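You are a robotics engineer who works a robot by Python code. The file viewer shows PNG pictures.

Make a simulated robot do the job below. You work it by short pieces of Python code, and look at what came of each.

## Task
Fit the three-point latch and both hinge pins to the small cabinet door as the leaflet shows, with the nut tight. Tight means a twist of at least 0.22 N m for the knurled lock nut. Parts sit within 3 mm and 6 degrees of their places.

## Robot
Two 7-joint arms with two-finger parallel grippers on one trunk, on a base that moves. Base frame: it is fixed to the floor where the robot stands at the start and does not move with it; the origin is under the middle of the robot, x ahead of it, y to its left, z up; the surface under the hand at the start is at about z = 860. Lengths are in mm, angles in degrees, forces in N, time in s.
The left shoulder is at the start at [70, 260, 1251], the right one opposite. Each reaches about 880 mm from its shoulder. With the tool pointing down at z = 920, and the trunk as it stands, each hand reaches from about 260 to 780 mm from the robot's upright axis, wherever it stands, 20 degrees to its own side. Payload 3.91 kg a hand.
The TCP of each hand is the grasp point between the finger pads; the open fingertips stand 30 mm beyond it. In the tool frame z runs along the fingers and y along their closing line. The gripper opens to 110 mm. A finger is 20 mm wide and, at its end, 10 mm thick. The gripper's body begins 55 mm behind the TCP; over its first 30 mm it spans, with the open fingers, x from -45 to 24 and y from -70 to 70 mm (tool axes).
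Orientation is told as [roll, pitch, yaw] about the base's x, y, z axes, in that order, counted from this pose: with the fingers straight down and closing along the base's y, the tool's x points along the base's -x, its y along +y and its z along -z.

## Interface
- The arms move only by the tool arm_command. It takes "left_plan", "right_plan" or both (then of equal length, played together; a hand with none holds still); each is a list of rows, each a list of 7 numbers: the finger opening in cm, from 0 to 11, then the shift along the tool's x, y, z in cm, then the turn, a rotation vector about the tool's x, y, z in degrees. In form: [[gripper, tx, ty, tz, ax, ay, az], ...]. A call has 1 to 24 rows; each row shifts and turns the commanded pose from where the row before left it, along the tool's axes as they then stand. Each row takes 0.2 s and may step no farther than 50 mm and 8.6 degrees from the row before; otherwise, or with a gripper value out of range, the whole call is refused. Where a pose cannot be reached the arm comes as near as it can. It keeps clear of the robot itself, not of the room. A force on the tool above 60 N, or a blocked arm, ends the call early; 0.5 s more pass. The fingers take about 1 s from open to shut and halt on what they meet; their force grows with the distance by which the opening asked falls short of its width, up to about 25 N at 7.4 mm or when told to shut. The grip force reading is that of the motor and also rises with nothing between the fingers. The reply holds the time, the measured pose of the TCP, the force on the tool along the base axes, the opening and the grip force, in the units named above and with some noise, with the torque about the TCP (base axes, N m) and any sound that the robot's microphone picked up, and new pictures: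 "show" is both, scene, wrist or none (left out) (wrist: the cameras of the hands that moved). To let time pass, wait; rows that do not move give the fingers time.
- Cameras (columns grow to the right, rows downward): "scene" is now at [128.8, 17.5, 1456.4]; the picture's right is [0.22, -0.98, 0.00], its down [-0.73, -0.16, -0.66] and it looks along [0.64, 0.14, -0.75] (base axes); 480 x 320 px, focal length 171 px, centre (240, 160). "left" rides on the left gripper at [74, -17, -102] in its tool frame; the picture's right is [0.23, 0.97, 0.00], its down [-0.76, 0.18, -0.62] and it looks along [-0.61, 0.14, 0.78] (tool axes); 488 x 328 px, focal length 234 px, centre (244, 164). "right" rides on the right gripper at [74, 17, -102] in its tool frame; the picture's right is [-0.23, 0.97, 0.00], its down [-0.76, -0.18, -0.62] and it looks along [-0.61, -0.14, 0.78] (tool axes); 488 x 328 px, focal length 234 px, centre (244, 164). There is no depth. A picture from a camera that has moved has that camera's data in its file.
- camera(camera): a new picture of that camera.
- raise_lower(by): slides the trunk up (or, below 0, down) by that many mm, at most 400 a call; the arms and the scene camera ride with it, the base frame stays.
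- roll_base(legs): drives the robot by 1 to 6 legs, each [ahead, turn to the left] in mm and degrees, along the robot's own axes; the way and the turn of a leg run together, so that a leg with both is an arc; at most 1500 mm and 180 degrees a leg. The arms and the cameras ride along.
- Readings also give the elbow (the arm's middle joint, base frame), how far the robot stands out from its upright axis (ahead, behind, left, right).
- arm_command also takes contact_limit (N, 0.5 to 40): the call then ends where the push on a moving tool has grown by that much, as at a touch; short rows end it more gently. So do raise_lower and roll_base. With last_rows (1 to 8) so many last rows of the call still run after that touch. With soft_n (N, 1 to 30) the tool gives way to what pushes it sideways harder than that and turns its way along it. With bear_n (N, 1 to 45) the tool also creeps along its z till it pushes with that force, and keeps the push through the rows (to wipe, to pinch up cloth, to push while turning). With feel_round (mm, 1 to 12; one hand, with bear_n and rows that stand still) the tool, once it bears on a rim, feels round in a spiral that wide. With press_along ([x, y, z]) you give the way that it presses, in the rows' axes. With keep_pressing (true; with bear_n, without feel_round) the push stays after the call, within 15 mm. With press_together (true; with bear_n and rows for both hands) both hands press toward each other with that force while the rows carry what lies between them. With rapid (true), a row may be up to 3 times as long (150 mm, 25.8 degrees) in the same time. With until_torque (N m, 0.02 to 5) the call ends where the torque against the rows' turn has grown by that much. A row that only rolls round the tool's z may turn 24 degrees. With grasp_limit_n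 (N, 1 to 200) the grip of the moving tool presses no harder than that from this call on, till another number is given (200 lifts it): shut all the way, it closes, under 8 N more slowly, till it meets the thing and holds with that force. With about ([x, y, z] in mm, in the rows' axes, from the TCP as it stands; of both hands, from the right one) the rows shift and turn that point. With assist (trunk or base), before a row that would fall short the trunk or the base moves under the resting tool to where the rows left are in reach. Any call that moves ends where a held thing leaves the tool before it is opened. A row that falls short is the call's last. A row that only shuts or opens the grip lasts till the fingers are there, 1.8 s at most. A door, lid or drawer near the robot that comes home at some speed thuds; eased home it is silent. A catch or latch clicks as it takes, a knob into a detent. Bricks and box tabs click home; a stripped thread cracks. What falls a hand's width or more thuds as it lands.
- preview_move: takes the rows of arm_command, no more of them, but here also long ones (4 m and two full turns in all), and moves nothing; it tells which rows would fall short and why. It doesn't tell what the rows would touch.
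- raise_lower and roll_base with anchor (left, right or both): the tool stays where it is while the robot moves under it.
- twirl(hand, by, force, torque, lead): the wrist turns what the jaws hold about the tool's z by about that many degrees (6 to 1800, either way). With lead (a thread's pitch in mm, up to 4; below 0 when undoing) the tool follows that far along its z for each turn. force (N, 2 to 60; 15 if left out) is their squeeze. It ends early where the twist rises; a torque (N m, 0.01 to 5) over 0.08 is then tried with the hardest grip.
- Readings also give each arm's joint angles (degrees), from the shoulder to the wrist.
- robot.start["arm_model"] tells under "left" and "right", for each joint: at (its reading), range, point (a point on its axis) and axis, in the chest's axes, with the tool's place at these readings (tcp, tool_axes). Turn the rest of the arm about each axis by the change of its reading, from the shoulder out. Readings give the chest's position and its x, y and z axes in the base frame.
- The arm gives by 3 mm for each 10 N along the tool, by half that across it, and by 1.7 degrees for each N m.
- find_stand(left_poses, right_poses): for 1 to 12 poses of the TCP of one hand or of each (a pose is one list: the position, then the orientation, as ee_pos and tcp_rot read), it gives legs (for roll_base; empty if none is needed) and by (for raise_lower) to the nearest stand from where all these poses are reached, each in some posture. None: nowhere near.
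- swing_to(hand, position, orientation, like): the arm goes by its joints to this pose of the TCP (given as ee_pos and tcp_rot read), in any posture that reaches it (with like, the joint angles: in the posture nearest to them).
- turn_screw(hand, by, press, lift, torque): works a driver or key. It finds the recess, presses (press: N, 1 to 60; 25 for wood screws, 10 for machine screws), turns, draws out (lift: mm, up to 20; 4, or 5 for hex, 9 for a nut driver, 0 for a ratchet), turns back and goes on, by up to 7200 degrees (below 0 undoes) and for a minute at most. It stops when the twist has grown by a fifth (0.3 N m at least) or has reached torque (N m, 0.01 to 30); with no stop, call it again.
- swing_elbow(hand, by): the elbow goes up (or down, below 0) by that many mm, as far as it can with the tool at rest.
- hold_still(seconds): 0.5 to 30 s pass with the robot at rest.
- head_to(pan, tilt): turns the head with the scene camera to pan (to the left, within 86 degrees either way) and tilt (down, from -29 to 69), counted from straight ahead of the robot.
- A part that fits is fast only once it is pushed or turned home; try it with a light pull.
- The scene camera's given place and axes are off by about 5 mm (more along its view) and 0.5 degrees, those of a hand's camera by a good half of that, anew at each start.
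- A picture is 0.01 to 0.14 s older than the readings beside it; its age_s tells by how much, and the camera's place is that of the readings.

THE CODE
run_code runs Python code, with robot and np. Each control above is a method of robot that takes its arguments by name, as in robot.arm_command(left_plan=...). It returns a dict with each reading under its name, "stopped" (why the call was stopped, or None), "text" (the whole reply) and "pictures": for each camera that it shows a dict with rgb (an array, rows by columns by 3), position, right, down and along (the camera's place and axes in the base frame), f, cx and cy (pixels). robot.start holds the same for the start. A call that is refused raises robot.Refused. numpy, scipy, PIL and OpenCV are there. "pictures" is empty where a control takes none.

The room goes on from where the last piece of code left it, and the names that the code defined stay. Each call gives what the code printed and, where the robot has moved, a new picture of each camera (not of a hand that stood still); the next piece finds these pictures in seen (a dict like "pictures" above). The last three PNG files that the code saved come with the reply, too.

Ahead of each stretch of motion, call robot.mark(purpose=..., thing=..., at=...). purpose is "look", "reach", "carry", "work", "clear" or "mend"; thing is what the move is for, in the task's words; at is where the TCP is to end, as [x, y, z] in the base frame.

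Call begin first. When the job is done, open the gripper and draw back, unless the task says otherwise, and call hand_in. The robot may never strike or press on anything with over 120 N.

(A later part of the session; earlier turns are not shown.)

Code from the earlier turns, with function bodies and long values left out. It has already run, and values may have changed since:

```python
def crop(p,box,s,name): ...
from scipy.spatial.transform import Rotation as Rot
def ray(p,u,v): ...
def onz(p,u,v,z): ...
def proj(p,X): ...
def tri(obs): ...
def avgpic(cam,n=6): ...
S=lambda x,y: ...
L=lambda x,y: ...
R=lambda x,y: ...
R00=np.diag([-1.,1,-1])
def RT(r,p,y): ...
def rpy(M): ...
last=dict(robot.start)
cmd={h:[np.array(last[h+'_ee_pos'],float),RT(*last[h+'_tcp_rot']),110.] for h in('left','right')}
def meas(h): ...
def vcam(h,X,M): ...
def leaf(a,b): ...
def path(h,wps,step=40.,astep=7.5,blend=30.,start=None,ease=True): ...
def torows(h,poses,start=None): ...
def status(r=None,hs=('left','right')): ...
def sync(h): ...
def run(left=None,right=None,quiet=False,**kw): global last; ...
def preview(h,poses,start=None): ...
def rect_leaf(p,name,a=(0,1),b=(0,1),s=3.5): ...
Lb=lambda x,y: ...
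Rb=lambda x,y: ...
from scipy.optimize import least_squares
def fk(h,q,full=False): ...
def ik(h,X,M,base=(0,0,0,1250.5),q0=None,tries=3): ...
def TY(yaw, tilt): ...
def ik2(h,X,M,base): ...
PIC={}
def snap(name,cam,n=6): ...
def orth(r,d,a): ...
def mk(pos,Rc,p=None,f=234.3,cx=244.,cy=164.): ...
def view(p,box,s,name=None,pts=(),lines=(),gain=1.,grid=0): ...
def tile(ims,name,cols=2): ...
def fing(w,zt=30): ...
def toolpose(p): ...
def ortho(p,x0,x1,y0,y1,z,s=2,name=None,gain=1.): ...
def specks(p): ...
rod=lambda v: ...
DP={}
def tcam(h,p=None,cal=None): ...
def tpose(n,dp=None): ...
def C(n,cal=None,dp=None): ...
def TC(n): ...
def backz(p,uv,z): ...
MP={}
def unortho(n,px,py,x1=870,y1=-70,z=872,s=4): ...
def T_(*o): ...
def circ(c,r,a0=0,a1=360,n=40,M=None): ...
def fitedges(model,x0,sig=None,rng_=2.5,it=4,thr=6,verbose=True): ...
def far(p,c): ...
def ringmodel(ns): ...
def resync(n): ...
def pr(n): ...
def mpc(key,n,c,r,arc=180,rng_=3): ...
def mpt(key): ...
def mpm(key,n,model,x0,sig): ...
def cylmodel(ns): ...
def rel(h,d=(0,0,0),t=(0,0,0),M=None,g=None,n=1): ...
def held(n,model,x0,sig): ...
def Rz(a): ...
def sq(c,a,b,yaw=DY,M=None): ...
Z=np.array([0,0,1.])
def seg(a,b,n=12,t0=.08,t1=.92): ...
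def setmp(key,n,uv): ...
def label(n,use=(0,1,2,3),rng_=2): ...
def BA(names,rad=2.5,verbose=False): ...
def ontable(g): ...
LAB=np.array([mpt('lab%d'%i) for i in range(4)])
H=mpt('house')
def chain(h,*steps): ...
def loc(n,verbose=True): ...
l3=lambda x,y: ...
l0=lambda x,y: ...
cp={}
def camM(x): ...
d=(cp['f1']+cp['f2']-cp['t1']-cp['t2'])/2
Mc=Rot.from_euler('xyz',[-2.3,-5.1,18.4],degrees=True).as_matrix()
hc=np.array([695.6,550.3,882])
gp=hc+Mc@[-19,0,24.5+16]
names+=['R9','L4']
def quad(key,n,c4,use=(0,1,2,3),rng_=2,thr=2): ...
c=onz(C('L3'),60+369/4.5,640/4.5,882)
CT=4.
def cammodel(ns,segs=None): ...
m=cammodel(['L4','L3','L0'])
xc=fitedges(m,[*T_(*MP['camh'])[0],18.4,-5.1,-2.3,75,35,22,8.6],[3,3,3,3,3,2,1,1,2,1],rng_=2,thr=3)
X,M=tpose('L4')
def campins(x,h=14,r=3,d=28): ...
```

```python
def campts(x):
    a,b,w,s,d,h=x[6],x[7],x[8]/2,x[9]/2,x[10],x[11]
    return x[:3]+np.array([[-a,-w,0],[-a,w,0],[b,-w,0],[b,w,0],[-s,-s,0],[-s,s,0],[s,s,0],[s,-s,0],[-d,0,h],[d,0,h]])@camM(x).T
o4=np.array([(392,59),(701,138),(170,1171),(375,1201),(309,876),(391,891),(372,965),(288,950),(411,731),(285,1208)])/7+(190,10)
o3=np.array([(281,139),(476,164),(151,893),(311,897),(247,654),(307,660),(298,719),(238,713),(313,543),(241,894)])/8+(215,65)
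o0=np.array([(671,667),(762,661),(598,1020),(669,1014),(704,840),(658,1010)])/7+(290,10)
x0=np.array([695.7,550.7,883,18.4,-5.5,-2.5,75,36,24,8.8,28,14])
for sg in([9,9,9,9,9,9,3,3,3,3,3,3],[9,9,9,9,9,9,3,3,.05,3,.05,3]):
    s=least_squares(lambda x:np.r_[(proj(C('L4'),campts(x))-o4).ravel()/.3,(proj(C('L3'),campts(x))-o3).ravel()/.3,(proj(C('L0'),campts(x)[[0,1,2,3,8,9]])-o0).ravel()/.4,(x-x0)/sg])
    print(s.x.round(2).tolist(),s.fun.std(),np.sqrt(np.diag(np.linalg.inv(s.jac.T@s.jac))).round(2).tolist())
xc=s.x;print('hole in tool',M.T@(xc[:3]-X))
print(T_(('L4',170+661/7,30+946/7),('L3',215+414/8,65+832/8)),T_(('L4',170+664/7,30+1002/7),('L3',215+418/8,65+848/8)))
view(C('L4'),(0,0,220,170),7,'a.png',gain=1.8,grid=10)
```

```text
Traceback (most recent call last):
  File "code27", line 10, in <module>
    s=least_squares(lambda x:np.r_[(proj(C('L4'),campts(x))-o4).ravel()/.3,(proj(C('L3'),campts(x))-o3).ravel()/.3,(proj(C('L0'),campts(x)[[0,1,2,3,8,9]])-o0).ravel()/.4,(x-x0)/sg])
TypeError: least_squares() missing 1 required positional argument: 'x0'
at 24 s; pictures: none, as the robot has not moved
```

```python
for sg in([9,9,9,9,9,9,3,3,3,3,3,3],[9,9,9,9,9,9,3,3,.05,3,.05,3]):
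    s=least_squares(lambda x:np.r_[(proj(C('L4'),campts(x))-o4).ravel()/.3,(proj(C('L3'),campts(x))-o3).ravel()/.3,(proj(C('L0'),campts(x)[[0,1,2,3,8,9]])-o0).ravel()/.4,(x-x0)/sg],x0)
    print(s.x.round(2).tolist(),s.fun.std(),np.sqrt(np.diag(np.linalg.inv(s.jac.T@s.jac))).round(2).tolist())
xc=s.x;print('hole in tool',M.T@(xc[:3]-X))
print(T_(('L4',170+661/7,30+946/7),('L3',215+414/8,65+832/8)),T_(('L4',170+664/7,30+1002/7),('L3',215+418/8,65+848/8)))
view(C('L4'),(0,0,220,170),7,'a.png',gain=1.8,grid=10)
```

```text
[694.8, 550.36, 884.57, 18.63, -7.08, -3.19, 73.8, 36.08, 24.0, 8.82, 27.59, 12.65] 0.9186077824816199 [0.35, 0.19, 0.5, 0.09, 0.51, 0.51, 0.3, 0.35, 0.18, 0.14, 0.24, 0.29]
[695.07, 550.5, 884.18, 18.7, -6.48, -3.25, 74.09, 36.45, 24.0, 8.87, 27.98, 12.58] 0.940892062904436 [0.28, 0.15, 0.4, 0.08, 0.32, 0.5, 0.23, 0.28, 0.05, 0.14, 0.05, 0.28]
hole in tool [-17.8  -0.9  39. ]
(array([744.9, 608.5, 830.6]), [0.6, 0.6]) (array([712.1, 585.1, 882.4]), [0.2, 0.2])
at 24 s; pictures: a.png
```

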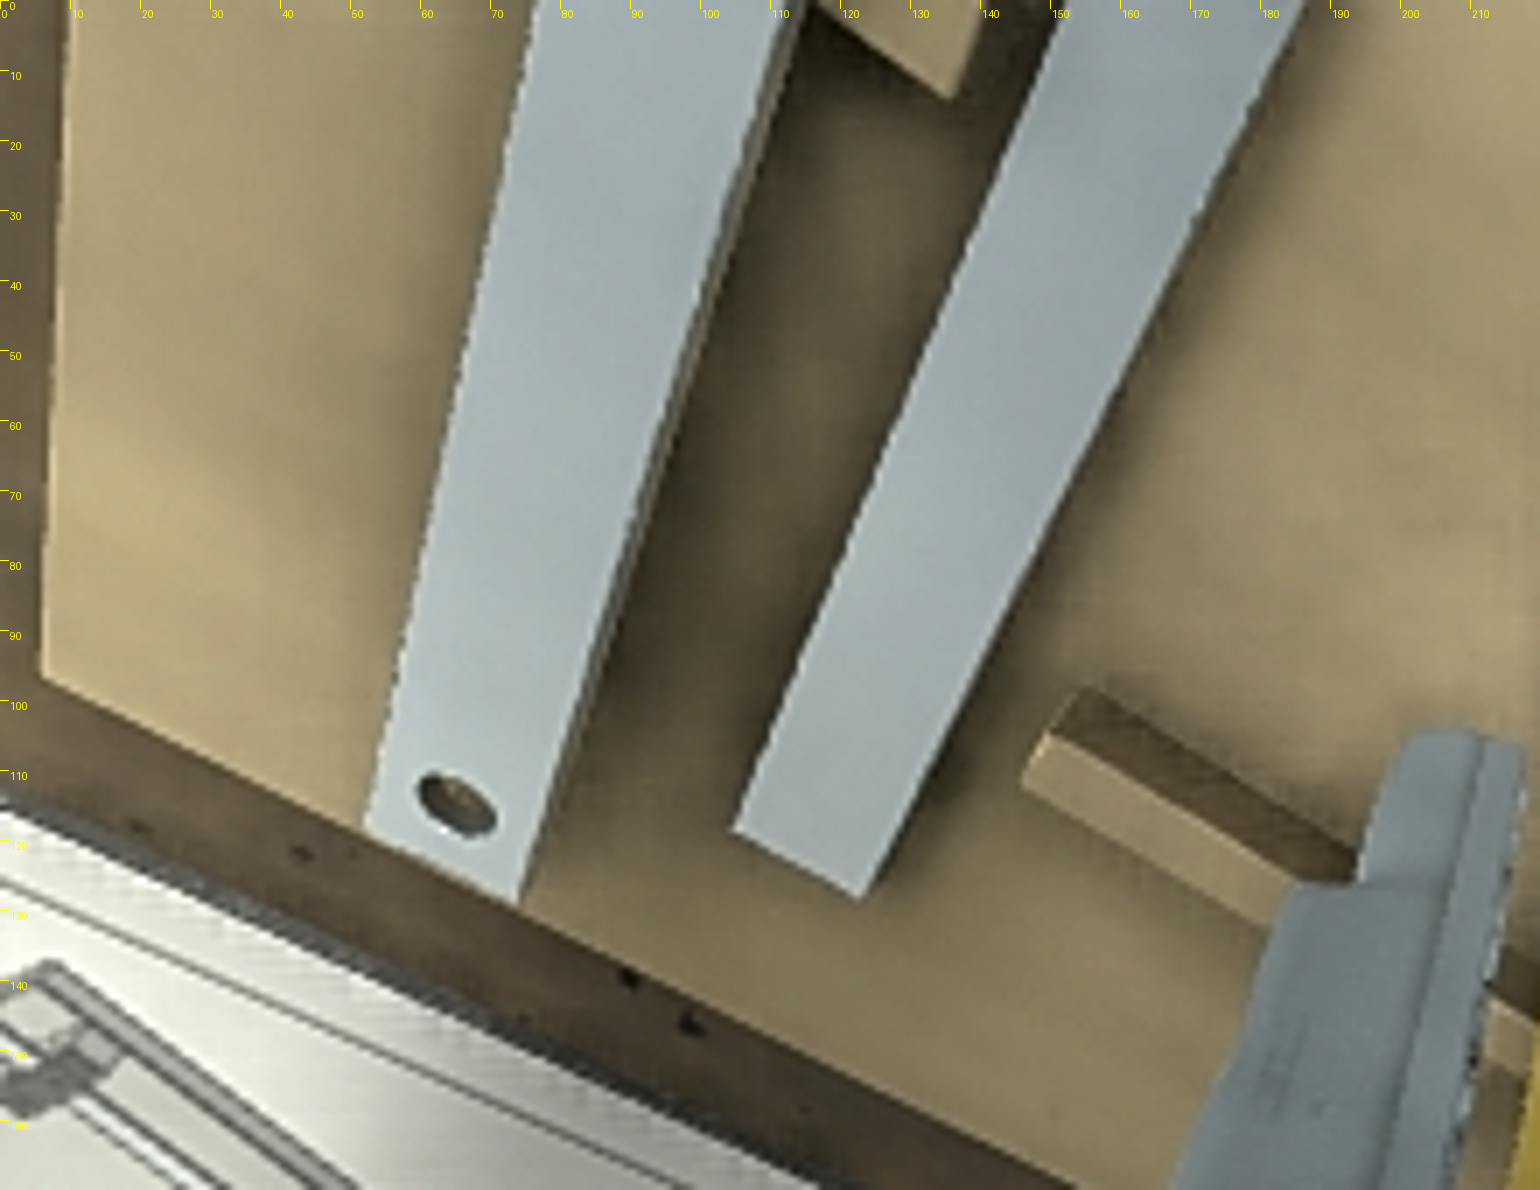

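```python
resync('L4')
Mc=Rot.from_euler('xyz',[-2.9,-6.4,18.7],degrees=True).as_matrix()
gp=xc[:3]+Mc@[-19,0,23.5]
robot.mark(purpose='reach',thing='cam',at=gp.tolist())
run(left=rel('left',d=gp-cmd['left'][0],M=Mc@R00,n=4),contact_limit=5)
run(left=rel('left',g=0),grasp_limit_n=200)
snap('L5','left');pr('L5')
view(C('L5'),(190,10,320,200),6,'a.png',gain=1.6,grid=10)
```

```text
t 25.6 stopped None
left pos [674.4, 545.6, 904.6] rot [-3.3, -6.2, 18.5] F [-0.5, 0.0, 0.5] T [-0.01, -0.02, 0.04] w 35.9 gf 0.2
  >> left joints allow a turn about the tool's z of: [310.0, -80.0]
t 26.1 stopped None
left pos [674.7, 545.5, 904.4] rot [-3.3, -6.2, 18.5] F [-0.3, 1.0, 0.5] T [0.0, -0.02, 0.02] w 23.0 gf 24.8
  >> left_mean force: [0.11, 0.35, 0.21]
  >> right_mean force: [0.36, 0.02, -0.09]
  >> left joints allow a turn about the tool's z of: [310.0, -80.0]
L5 tool [676.02, 544.46, 903.86] [-3.35, -6.24, 18.46]
at 26 s; pictures: scene, left, a.png
```

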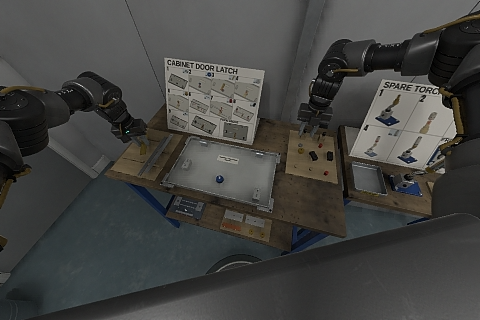

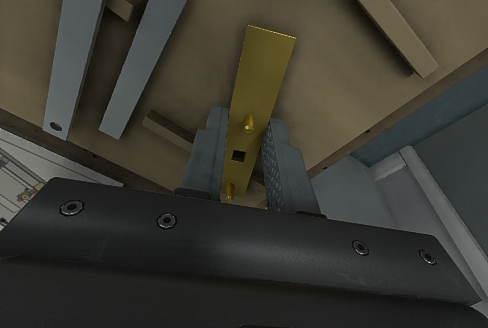

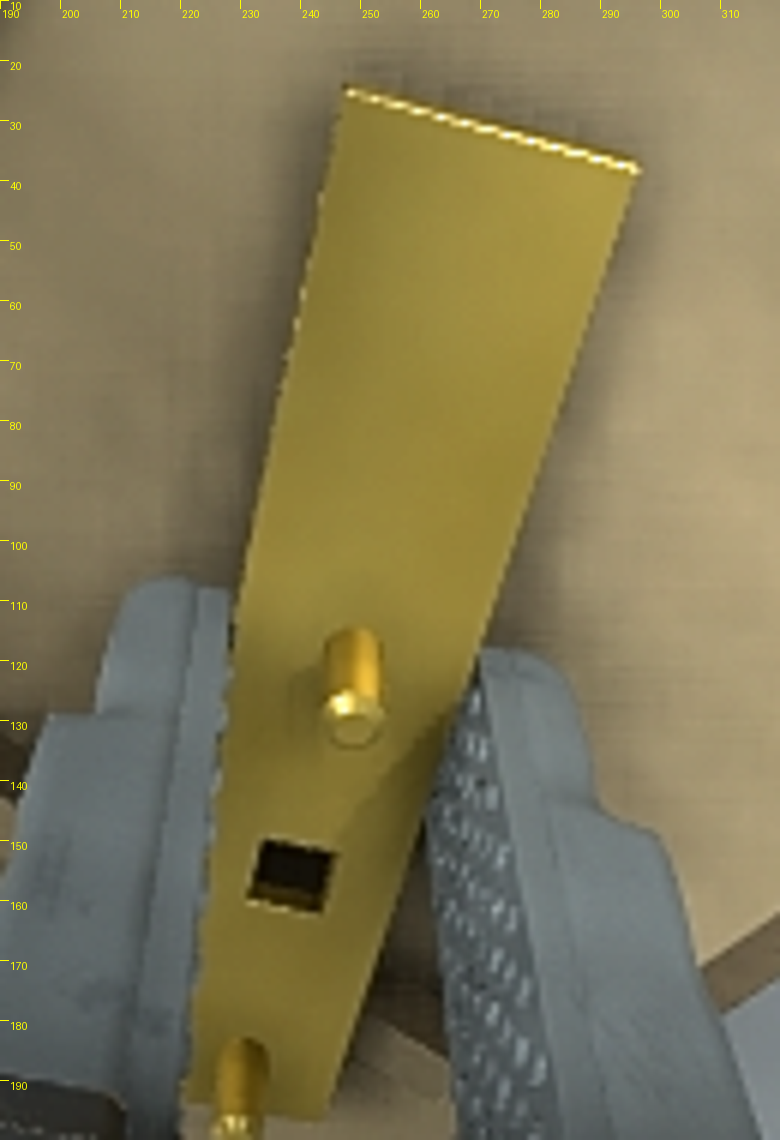

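```python
names.append('L5');mpc('rodAh','L5',T_(*MP['rodAh'])[0],3.4,rng_=3)
DY=-6.1
Rd=Rz(DY)
fin=np.array([H[0],H[1],912])+Rd@[-19,0,0]
hv=fin+Rd@[0,52,38]
pp=path('left',[(cmd['left'][0]+[-4,0,60],None),(hv+[0,60,20],TY(DY,0)),(hv,None)])
preview('left',pp+[(fin+[0,0,25],TY(DY,0),0),(fin,TY(DY,0),0),(fin,TY(DY+3,0),0)])
print(last['robot x, y, heading'],last['chest position'],ik('left',fin,TY(DY,0),(123,21,20,1250),last['left_joint angles']))
```

```text
fit [740.1, 441.94, 3.43] n 30 / 30 med px 0.1
every row is in reach
[127.1, 24.3, 19.9] [123.5, 23.1, 1250.9] (np.float64(0.2739363689255209), array([ 106.4,   -8.3, -130.2,  102. ,  -45.5,    8. ,  171.4]))
at 26 s; pictures: scene
```

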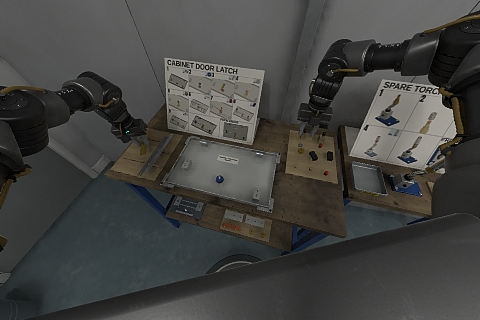

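```python
robot.mark(purpose='carry',thing='cam',at=hv.tolist())
run(left=pp)
snap('L6','left');names.append('L6');pr('L6');print(last['left_joint angles'])
view(C('L6'),(60,0,330,205),5.5,'a.png',gain=1.3,grid=10,lines=[circ(H+6*Z,13),np.r_[LAB,LAB[:1]]])
view(C('L6'),(210,10,310,200),8,'b.png',gain=1.6,grid=10)
```

```text
t 29.0 stopped None
left pos [544.3, 229.0, 950.9] rot [-0.2, -0.1, -6.0] F [-0.1, 0.3, -0.9] T [0.01, -0.01, 0.01] w 23.0 gf 25.0
  >> left joints allow a turn about the tool's z of: [340.0, -10.0]
L6 tool [544.99, 228.87, 950.19] [-0.31, 0.09, -6.1]
[98.6, 5.8, -110.4, 102.6, -68.8, 4.3, 159.8]
at 29 s; pictures: scene, left, a.png, b.png
```

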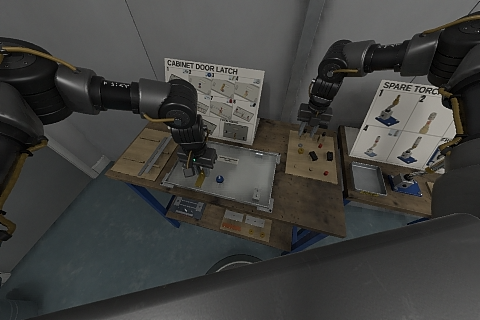

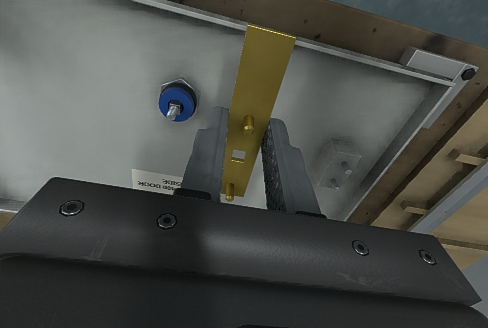

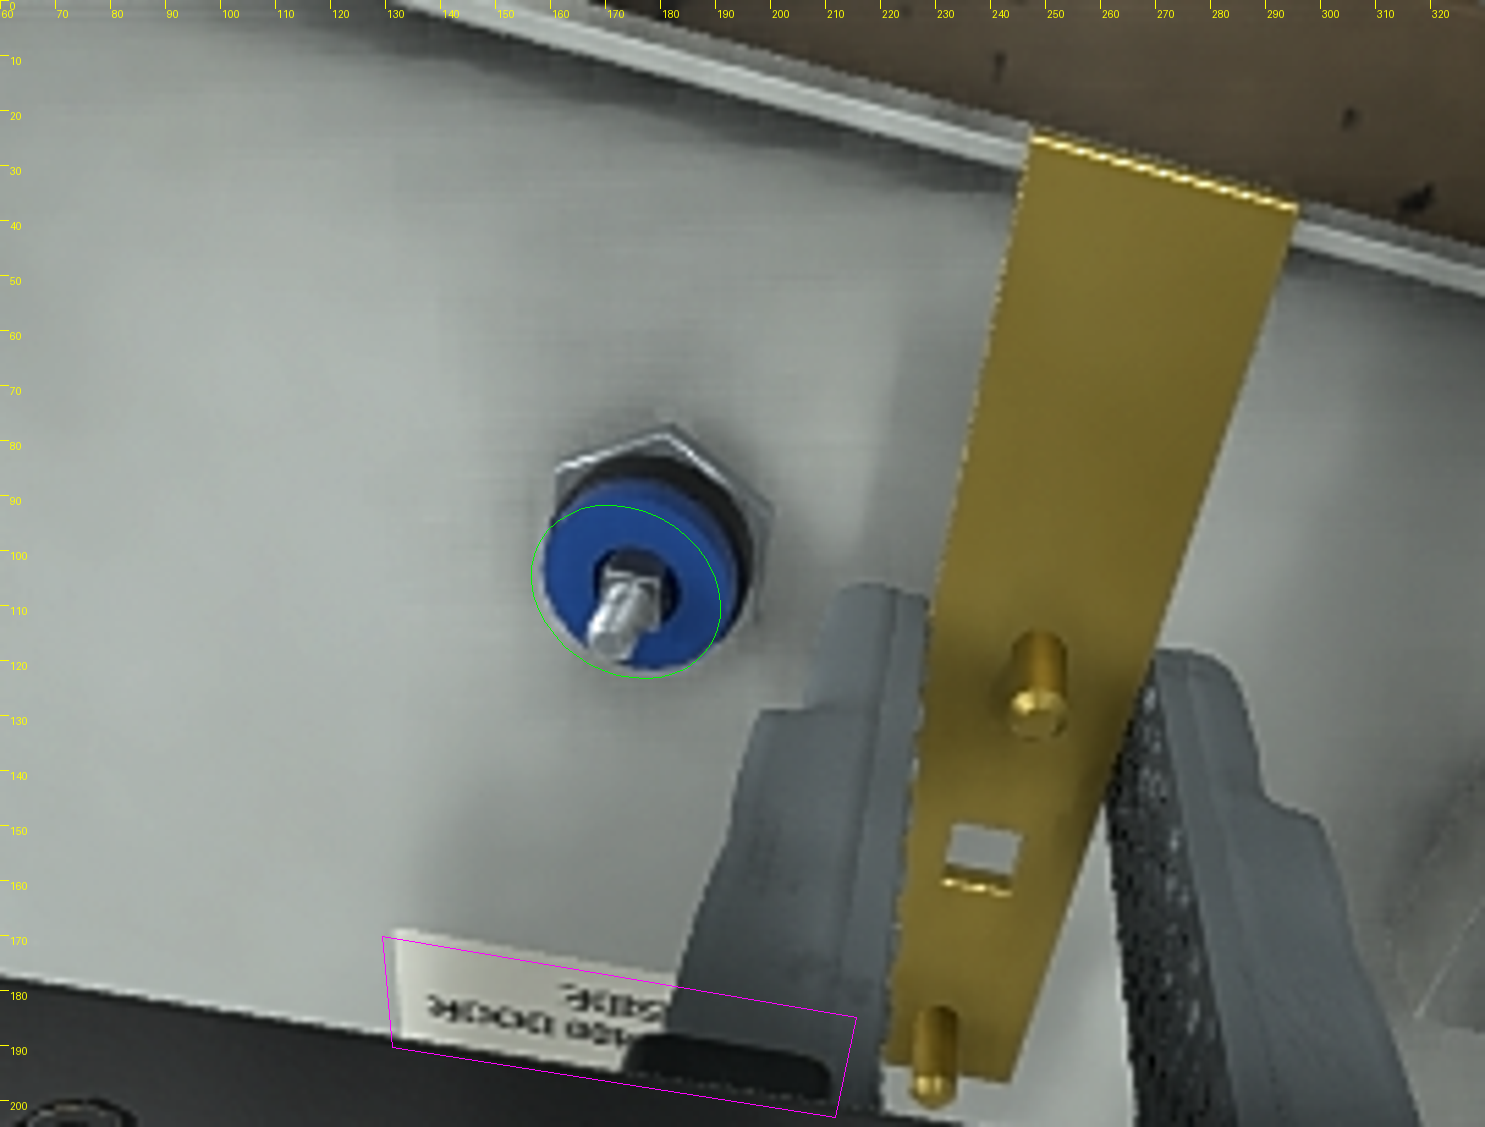

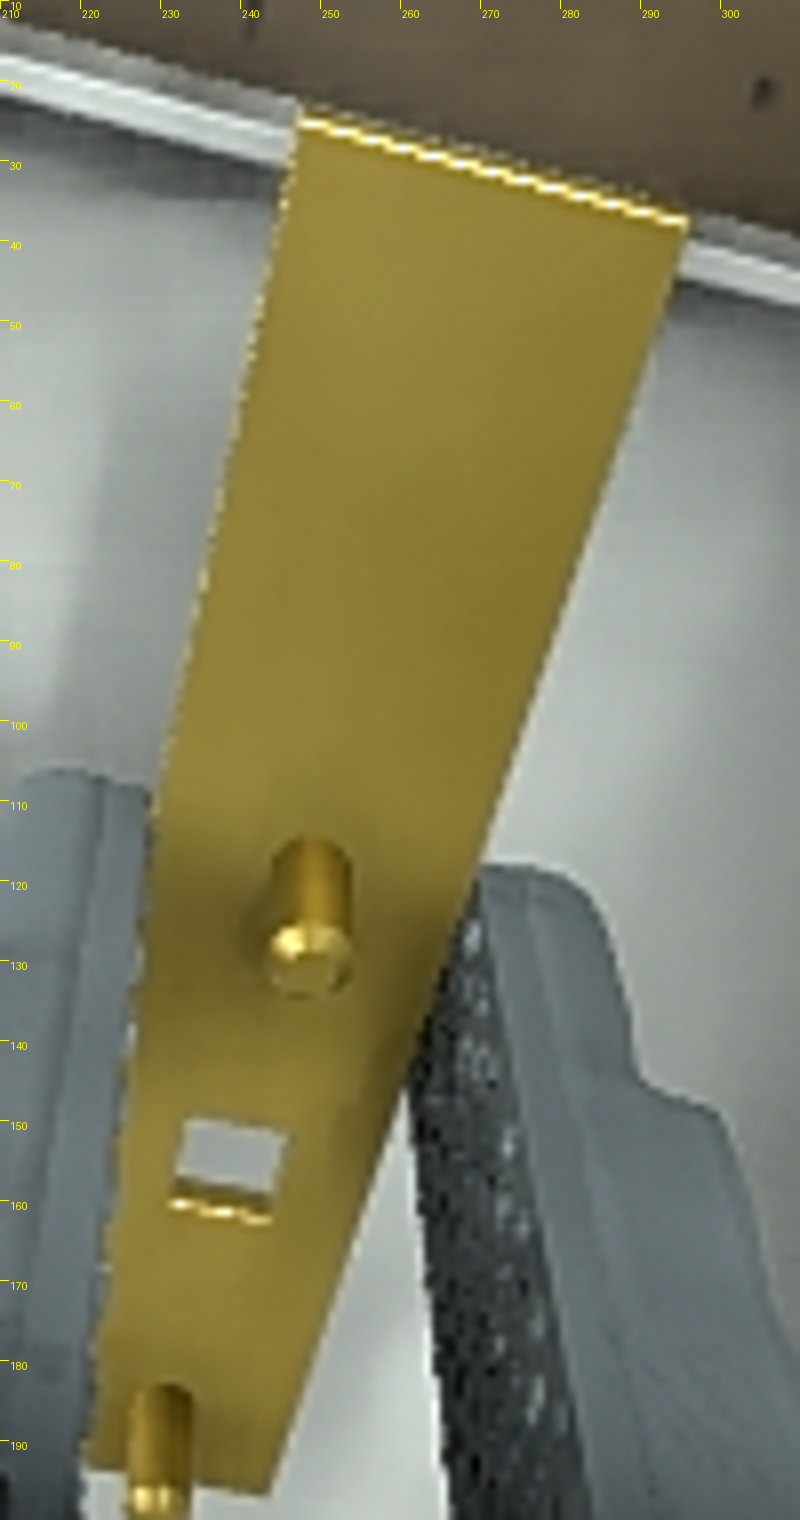

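```python
setmp('lab2','L6',(60+393/5.5,928/5.5))
c=onz(C('L6'),175.6,106,884.3)
mpm('blue2','L6',ringmodel,[*c,13,6,6],[9,9,.01,9,9,9])
mpm('blue2','R8',ringmodel,[555.5,174.7,884.5,13,6,6],[9,9,.01,9,9,9])
BA(names,3);pr('L6');print(DP['L6'],DP['L5']);B2=mpt('blue2');H=mpt('house');LAB=np.array([mpt('lab%d'%i) for i in range(4)])
o6=np.array([(297,120),(690,223),(84,1468),(269,1495),(184,1117),(290,1134),(271,1222),(166,1203),(308,972)])/8+(210,10)
x0=np.array([563,226,927,DY,0,0,74,36.3,24,8.85,27.9,12.6])
s=least_squares(lambda x:np.r_[(proj(C('L6'),campts(x)[:9])-o6).ravel()/.3,(x-x0)/[9,9,9,9,2,1,.2,.2,.05,.2,.1,.2]],x0)
print(s.x.round(2).tolist(),s.fun.std(),np.sqrt(np.diag(np.linalg.inv(s.jac.T@s.jac))).round(2).tolist())
xc=s.x;X,M=tpose('L6');hole_t=M.T@(xc[:3]-X);print(hole_t)
Hs=np.array([(H[0]+B2[0])/2,(H[1]+B2[1])/2,B2[2]-6])
ls=[circ(Hs+6*Z,13),sq(Hs+10*Z,8,8,DY),circ(Hs+22*Z,3)]
tile([view(C('L6'),(152,75,202,125),15,lines=ls,gain=1.3),view(C('L6'),(152,75,202,125),15,gain=1.3)],'a.png')
```

```text
fit [554.5, 176.16, 884.3, 12.88, 5.86, 5.98] n 50 / 52 med px 0.13
fit [555.19, 173.89, 884.5, 12.95, 5.85, 5.33] n 48 / 52 med px 0.11
BA tracks 57 med 0.06 fing 0.54 man 0.07 {'left': [-1.69, -0.77, 1.66, -0.24, -0.03, 0.02], 'right': [-0.22, 1.3, 0.7, -0.05, 0.38, 0.05], 'z0': 861.96, 'g': [1.25, 9.51, 30.05]}
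L6 tool [544.95, 228.1, 951.05] [-0.3, 0.06, -6.07]
[-0.  -0.8  0.9  0.  -0.   0. ] [-0.3 -0.2 -0.1 -0.   0.  -0. ]
blue2 [555.46, 174.89, 883.24] [0.1, 0.1]
house [556.09, 174.82, 876.75] [0.1, 0.1]
lab0 [680.44, 206.8, 864.92] [0.1, 0.1, 0.1, 0.0]
lab1 [670.43, 117.01, 865.28] [0.0, 0.0, 0.0, 0.0]
lab2 [640.61, 120.33, 865.21] [0.1, 0.2, 0.1, 0.0, 0.1]
lab3 [650.31, 209.8, 865.24] [0.1, 0.1, 0.1, 0.1]
[563.8, 226.34, 927.79, -4.94, 0.3, 0.81, 74.66, 36.75, 23.85, 8.94, 27.8, 12.79] 4.424343694895125 [0.26, 0.08, 0.37, 0.09, 0.32, 0.5, 0.18, 0.18, 0.05, 0.12, 0.1, 0.19]
[-19.    0.4  23.2]
at 29 s; pictures: a.png
```

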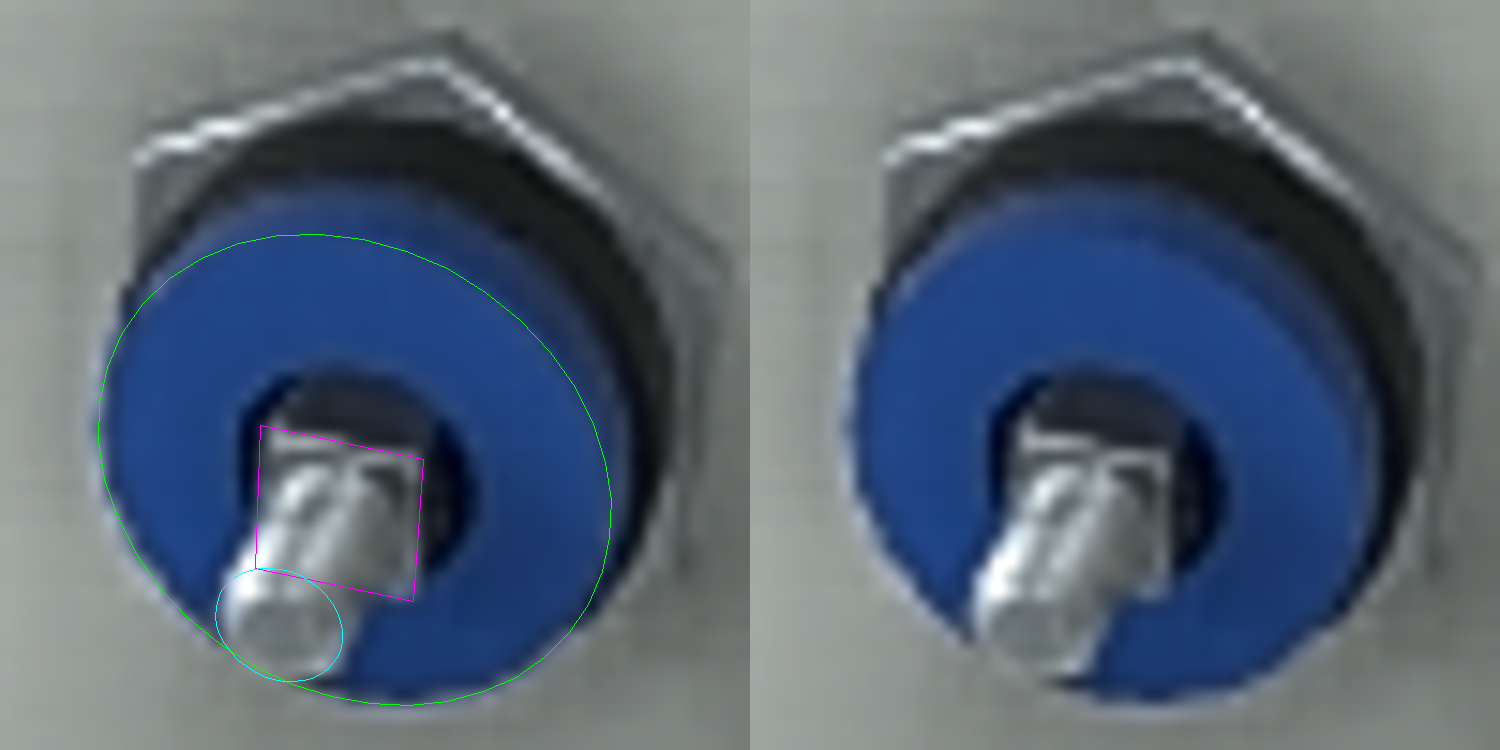

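```python
ix=[0,1,3,4,5,6,7,8]
s=least_squares(lambda x:np.r_[(proj(C('L6'),campts(x)[ix])-o6[ix]).ravel()/.3,(x-x0)/[9,9,9,9,2,1,.2,.2,.05,.2,.1,.2]],x0)
print(s.x.round(2).tolist(),s.fun.round(1))
xc=s.x;X,M=tpose('L6');hole_t=M.T@(xc[:3]-X);cam_t=M.T@camM(xc);print(hole_t)
view(C('L6'),(210,10,310,200),8,'b.png',gain=1.6,pts=campts(xc))
```

```text
[563.0, 225.4, 928.77, -5.88, 0.34, -0.15, 74.17, 36.45, 23.98, 8.89, 27.79, 12.86] [-1.2 -0.2  1.   0.9  0.6 -1.1  0.3  0.5  1.1  1.9 -1.2  0.  -0.9  0.   0.4 -2.   0.  -0.1  0.2  0.   0.2 -0.1  0.9  0.7 -0.5  0.2 -1.1  1.3]
[-18.3  -0.7  22.3]
at 29 s; pictures: b.png
```

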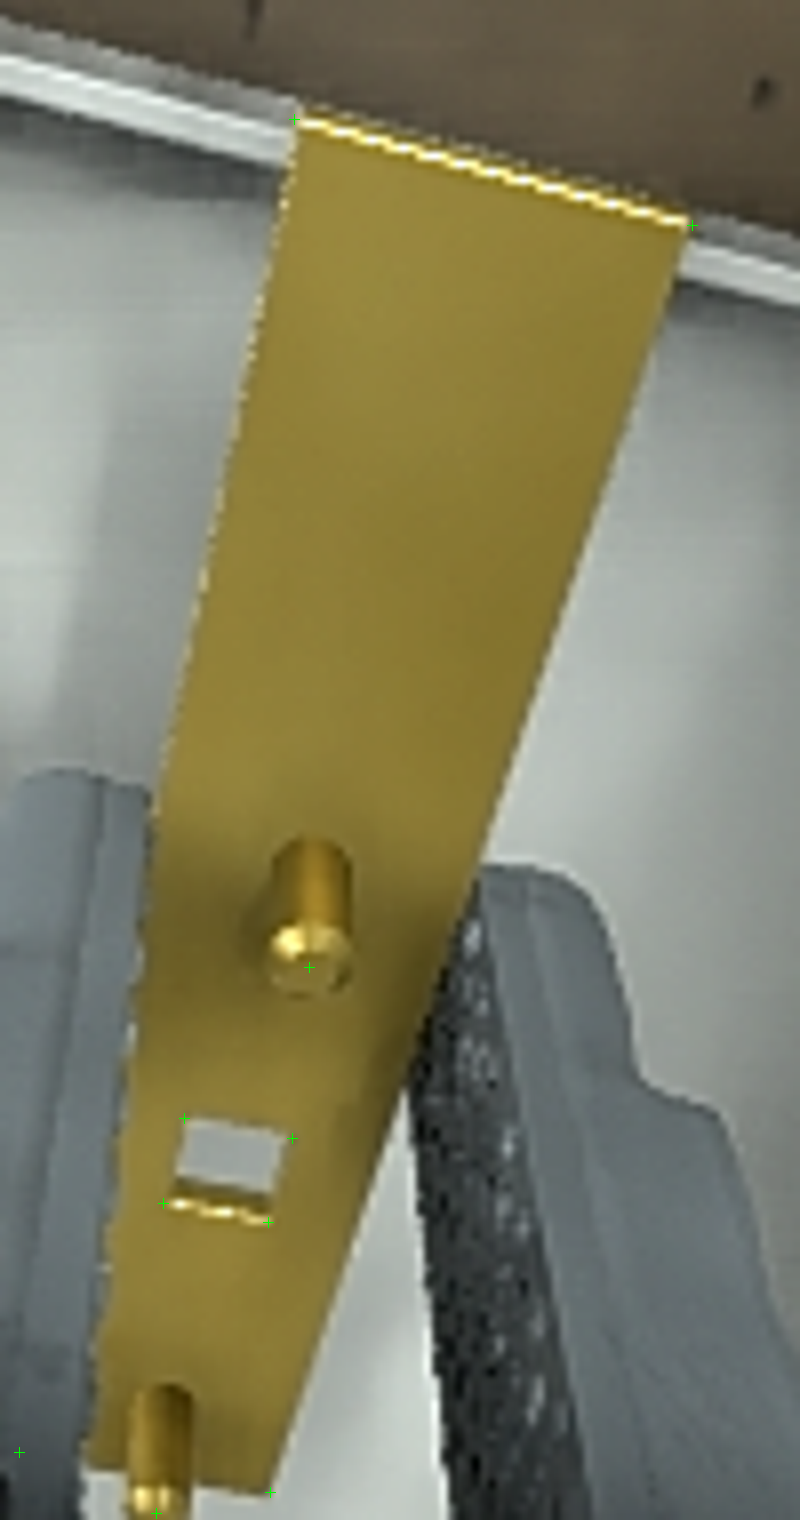

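```python
resync('L6')
SP=np.array([556.0,175.0])
Mt=Rd@cam_t.T
tg=np.r_[SP,894.5]-Mt@hole_t
robot.mark(purpose='carry',thing='cam',at=tg.tolist())
run(left=path('left',[(tg+[0,0,24],Mt),(tg+[0,0,13],None)],step=25,blend=10),quiet=True)
run(left=rel('left',d=(0,0,-13),n=5),contact_limit=2.5)
snap('L7','left');names.append('L7');pr('L7');print(last['left_joint angles'],tg)
view(C('L7'),(215,130,265,180),16,'a.png',gain=1.6,grid=10)
view(C('L7'),(60,0,488,220),3.5,'b.png',gain=1.3,grid=20,lines=[np.r_[LAB,LAB[:1]]])
```

```text
t 31.9 stopped None
left pos [535.9, 178.2, 916.3] rot [-0.2, -0.5, -6.5] F [0.3, 0.4, -1.3] T [0.02, 0.02, 0.03] w 23.0 gf 24.3
  >> left joints allow a turn about the tool's z of: [350.0, -10.0]
L7 tool [536.51, 176.96, 914.94] [-0.21, -0.54, -6.6]
[93.8, -1.1, -110.7, 100.1, -68.6, -0.3, 163.8] [537.8 177.7 916.7]
at 32 s; pictures: scene, left, a.png, b.png
```

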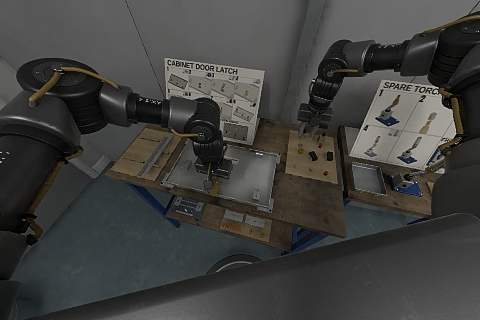

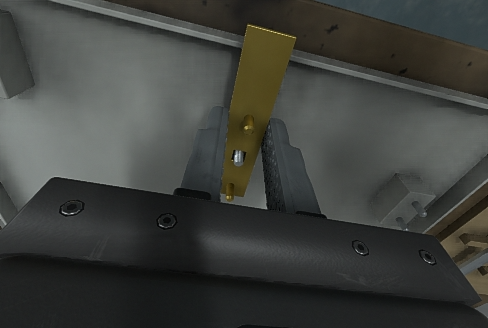

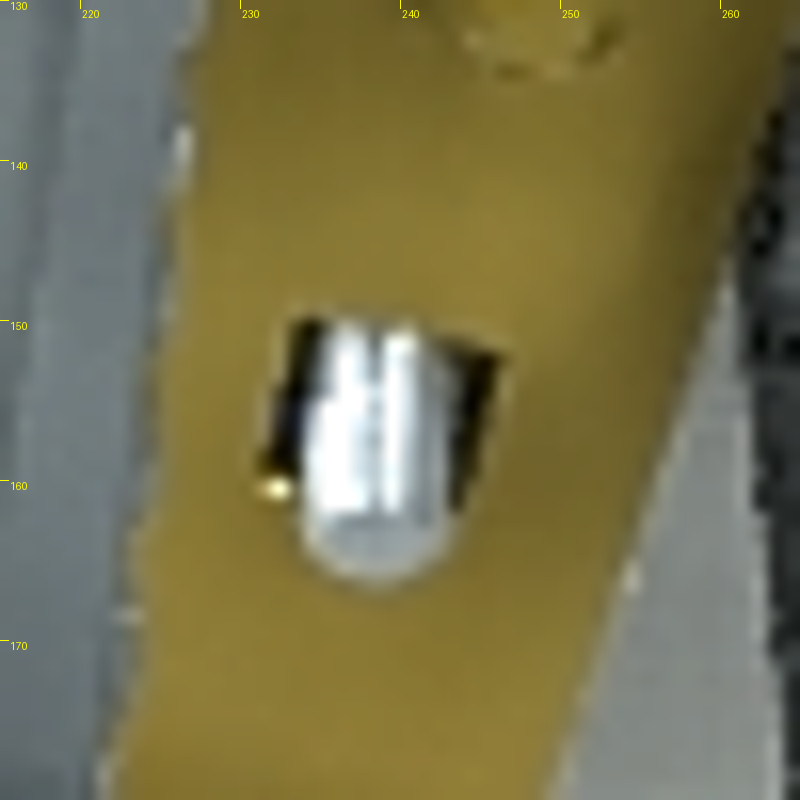

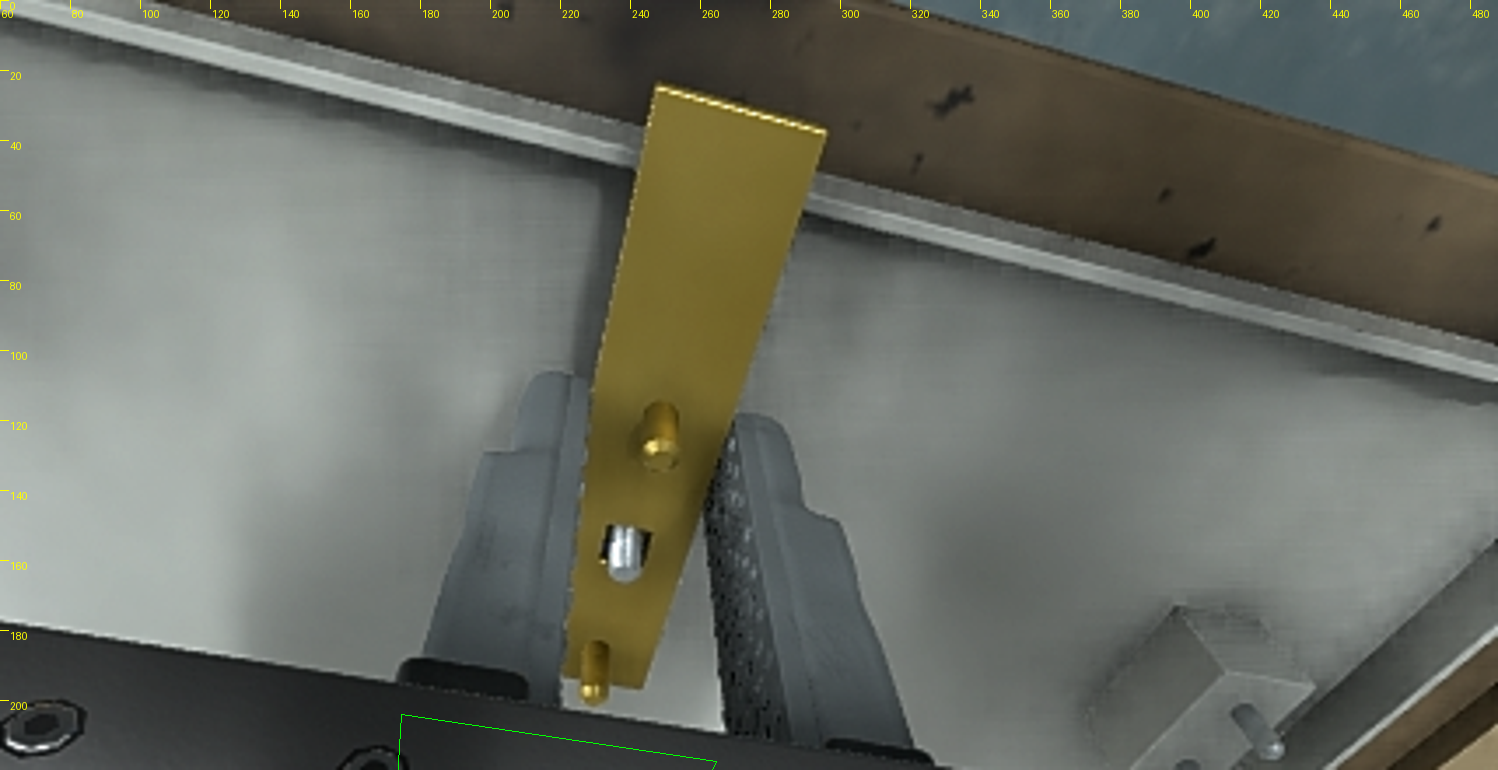

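```python
import time
t0=time.time();BA(names,3);print(time.time()-t0);pr('L7');print(DP['L7'],len(PIC['L7']['sp']));H=mpt('house');B2=mpt('blue2')
X,M=tpose('L7');hw=X+M@hole_t;print('hole',hw.round(2).tolist())
st=fitedges(lambda x:[(C('L7'),circ([x[0],x[1],B2[2]+15.3],3,-80,80,20))],SP,rng_=2)
st6=fitedges(lambda x:[(C('L6'),circ([x[0],x[1],B2[2]+15.3],3,-20,70,20)),(C('L6'),circ([x[0],x[1],B2[2]+15.3],3,-115,-75,10))],SP,rng_=1.5)
st8=fitedges(lambda x:[(C('R8'),circ([x[0],x[1],B2[2]+15.3],3,0,160,20))],SP,rng_=1.5)
```

```text
BA tracks 59 med 0.06 fing 0.54 man 0.07 {'left': [-1.64, -0.83, 1.6, -0.24, -0.0, 0.01], 'right': [-0.19, 1.31, 0.69, -0.06, 0.38, 0.05], 'z0': 861.91, 'g': [1.27, 9.51, 30.08]}
2.8122003078460693
L7 tool [536.5, 177.76, 915.55] [-0.19, -0.51, -6.49]
[-0.   0.8  0.6  0.   0.   0.1] 6
house [556.07, 174.74, 876.73] [0.1, 0.1]
blue2 [555.39, 174.87, 883.1] [0.1, 0.1]
hole [554.76, 174.95, 893.45]
fit [556.07, 175.27] n 20 / 20 med px 0.09
fit [555.83, 175.0] n 26 / 30 med px 0.09
fit [555.67, 174.91] n 16 / 20 med px 0.12
at 32 s; pictures: none, as the robot has not moved
```

```python
resync('L7')
robot.mark(purpose='carry',thing='cam',at=[537.6,177.9,909])
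run(left=chain('left',dict(d=(1.15,.1,0),M=Rz(.2)@cmd['left'][1]),dict(d=(0,0,-8),n=5)),contact_limit=3)
snap('L8','left');names.append('L8');BA(names,3);pr('L8')
X,M=tpose('L8');hw=X+M@hole_t;print('hole',hw.round(2).tolist())
view(C('L8'),(215,130,265,180),16,'a.png',gain=1.6,grid=10)
```

```text
t 33.7 stopped stopped in row 6 (left hand): the force on the tool changed by as much as was asked; the commanded pose now lies on the row's line, as far along as the tool got
left pos [536.4, 178.0, 911.0] rot [-0.2, -0.5, -6.0] F [-1.1, 0.9, 0.3] T [-0.03, 0.01, 0.01] w 23.0 gf 25.0
  >> left joints allow a turn about the tool's z of: [350.0, -10.0]
  >> stopped in row 6 (left hand): the force on the tool changed by as much as was asked; the commanded pose now lies on the row's line, as far along as the tool got
BA tracks 59 med 0.06 fing 0.54 man 0.07 {'left': [-1.65, -0.81, 1.6, -0.24, -0.01, 0.0], 'right': [-0.18, 1.31, 0.68, -0.06, 0.38, 0.05], 'z0': 861.92, 'g': [1.27, 9.51, 30.08]}
L8 tool [537.19, 177.59, 910.96] [-0.19, -0.48, -6.04]
hole [555.47, 174.93, 888.86]
at 34 s; pictures: scene, left, a.png
```

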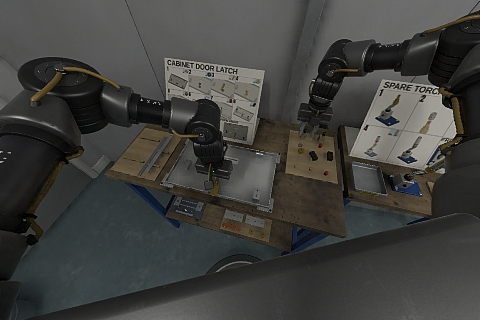

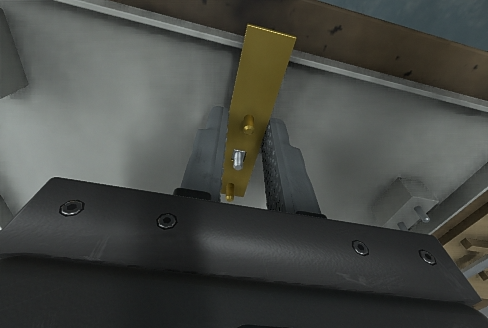

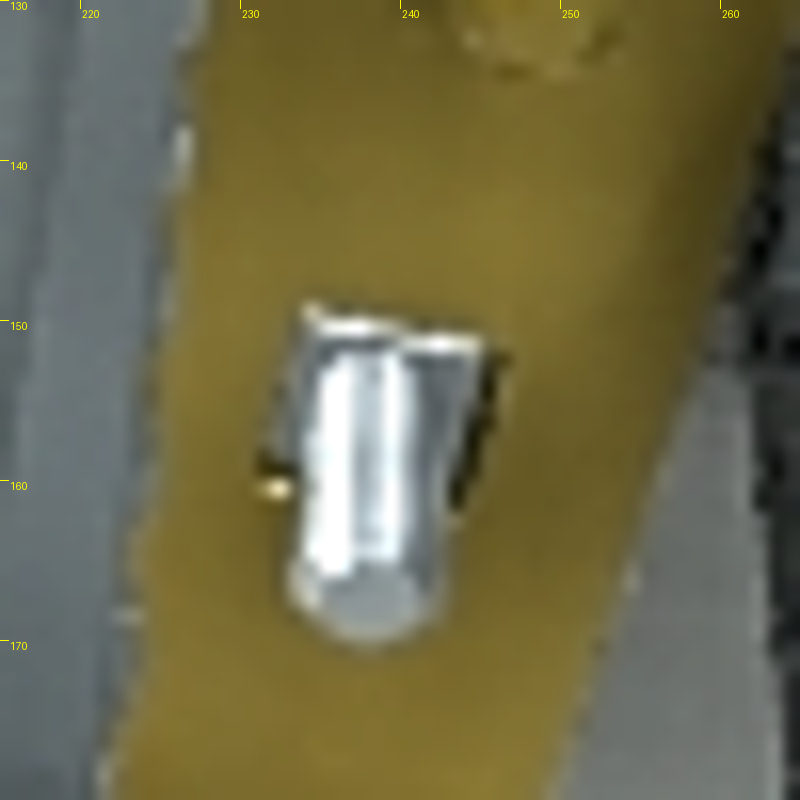

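```python
resync('L8')
robot.mark(purpose='work',thing='cam',at=[537.5,177.5,909])
run(left=rel('left',d=(.3,-.2,0),n=5),bear_n=5)
snap('L9','left');names.append('L9');BA(names,3);pr('L9')
X,M=tpose('L9');hw=X+M@hole_t;print('hole',hw.round(2).tolist())
tile([view(C(n),(215,110,275,205),10,gain=1.6,grid=10) for n in('L8','L9')],'a.png')
```

```text
t 34.8 stopped None
left pos [536.3, 177.9, 910.8] rot [-0.2, -0.6, -6.0] F [-0.9, 0.1, 2.9] T [-0.03, -0.04, -0.05] w 23.0 gf 25.3
  >> left joints allow a turn about the tool's z of: [350.0, -10.0]
BA tracks 60 med 0.05 fing 0.55 man 0.07 {'left': [-1.64, -0.82, 1.58, -0.24, -0.0, 0.0], 'right': [-0.17, 1.31, 0.67, -0.06, 0.39, 0.05], 'z0': 861.93, 'g': [1.28, 9.51, 30.09]}
L9 tool [537.09, 177.37, 910.79] [-0.11, -0.72, -6.02]
hole [555.46, 174.74, 888.77]
at 35 s; pictures: scene, a.png
```

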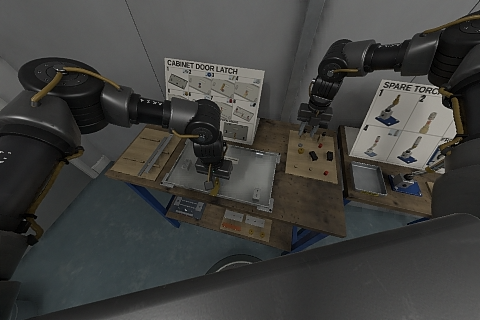

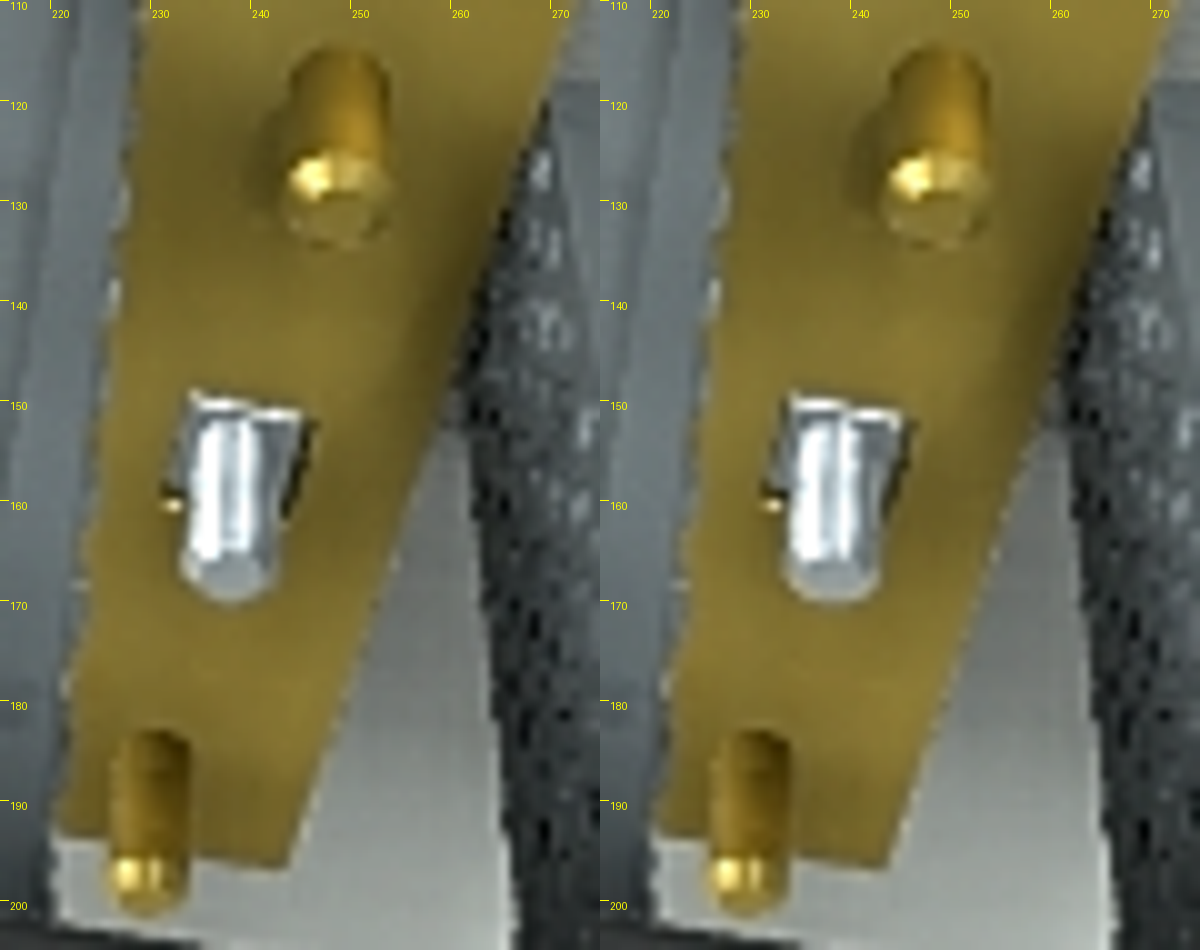

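```python
resync('L9')
robot.mark(purpose='clear',thing='cam',at=[575,345,965])
run(left=rel('left',g=34))
snap('L10','left');names.append('L10')
tile([view(C(n),(200,10,310,205),6,gain=1.6,grid=10) for n in('L9','L10')],'a.png')
# meanwhile: measure washer, nut on the board
c=onz(C('R9'),239.7,92,874);mpc('wash','R9',c,10,arc=110,rng_=1.5)
mpc('wash','R0',c,10,arc=110,rng_=1.2);mpc('wash','R2',c,10,arc=110,rng_=1.2)
c=onz(C('R9'),251.9,142.8,891)
for n in('R9','R0','R2','R3'): mpc('nut',n,c,2.9,arc=180,rng_=1.2)
c=onz(C('R9'),347.4,55,885)
for n in('R9','R3','R2','R0'): mpm('capB',n,cylmodel,[*c,7,15],[9,9,.01,9,9])
BA(names,2.5);WA=mpt('wash');NU=mpt('nut');CB=mpt('capB');pr('R9');pr('L10')
xn=fitedges(cylmodel(['R9','R0']),[*NU,13,14],[1,1,1,9,9])
xw=fitedges(ringmodel(['R9']),[*WA,10,3.3,3],[1,1,.1,9,9,3],rng_=1)
view(C('R9'),(215,70,280,160),12,'b.png',lines=[l for p,l in ringmodel(['R9'])(xw)+cylmodel(['R9'])(xn)])
```

```text
t 35.6 stopped None
left pos [535.0, 176.4, 908.1] rot [-0.2, -0.5, -6.0] F [0.3, -0.6, 0.0] T [0.02, -0.01, 0.0] w 34.5 gf 0.1
  >> left_mean force: [-0.46, 0.24, 0.48]
  >> right_mean force: [0.08, -0.19, -0.2]
  >> left joints allow a turn about the tool's z of: [350.0, -10.0]
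fit [781.0, -143.48, 10.1] n 30 / 30 med px 0.1
fit [781.58, -143.51, 10.18] n 30 / 30 med px 0.1
fit [781.79, -143.9, 10.08] n 30 / 30 med px 0.07
fit [739.1, -140.63, 2.97] n 30 / 30 med px 0.09
fit [739.0, -140.32, 2.73] n 30 / 30 med px 0.09
fit [739.25, -140.81, 2.99] n 30 / 30 med px 0.09
fit [738.76, -140.57, 2.96] n 30 / 30 med px 0.11
fit [785.79, -229.26, 885.0, 7.13, 13.7] n 40 / 40 med px 0.09
fit [785.65, -229.11, 885.0, 6.81, 14.62] n 40 / 40 med px 0.1
fit [786.29, -229.19, 885.0, 6.66, 14.7] n 40 / 40 med px 0.09
fit [785.93, -229.0, 885.0, 6.65, 14.14] n 40 / 40 med px 0.11
BA tracks 60 med 0.05 fing 0.56 man 0.07 {'left': [-1.62, -0.84, 1.55, -0.25, 0.0, 0.01], 'right': [-0.15, 1.29, 0.75, -0.07, 0.39, 0.04], 'z0': 861.87, 'g': [1.28, 9.52, 30.09]}
wash [781.34, -143.56, 874.59] [0.1, 0.2, 0.2]
nut [739.03, -140.5, 890.86] [0.1, 0.2, 0.2, 0.2]
capB [785.94, -229.05, 884.92] [0.1, 0.1, 0.2, 0.1]
R9 tool [781.68, -144.55, 967.22] [0.12, -0.17, 174.14]
L10 tool [537.45, 177.46, 908.43] [-0.21, -0.52, -6.01]
fit [739.19, -140.57, 890.86, 12.7, 11.21] n 79 / 80 med px 0.1
fit [781.23, -143.47, 874.59, 10.03, 3.09, 0.53] n 52 / 52 med px 0.08
at 36 s; pictures: scene, left, a.png, b.png
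```

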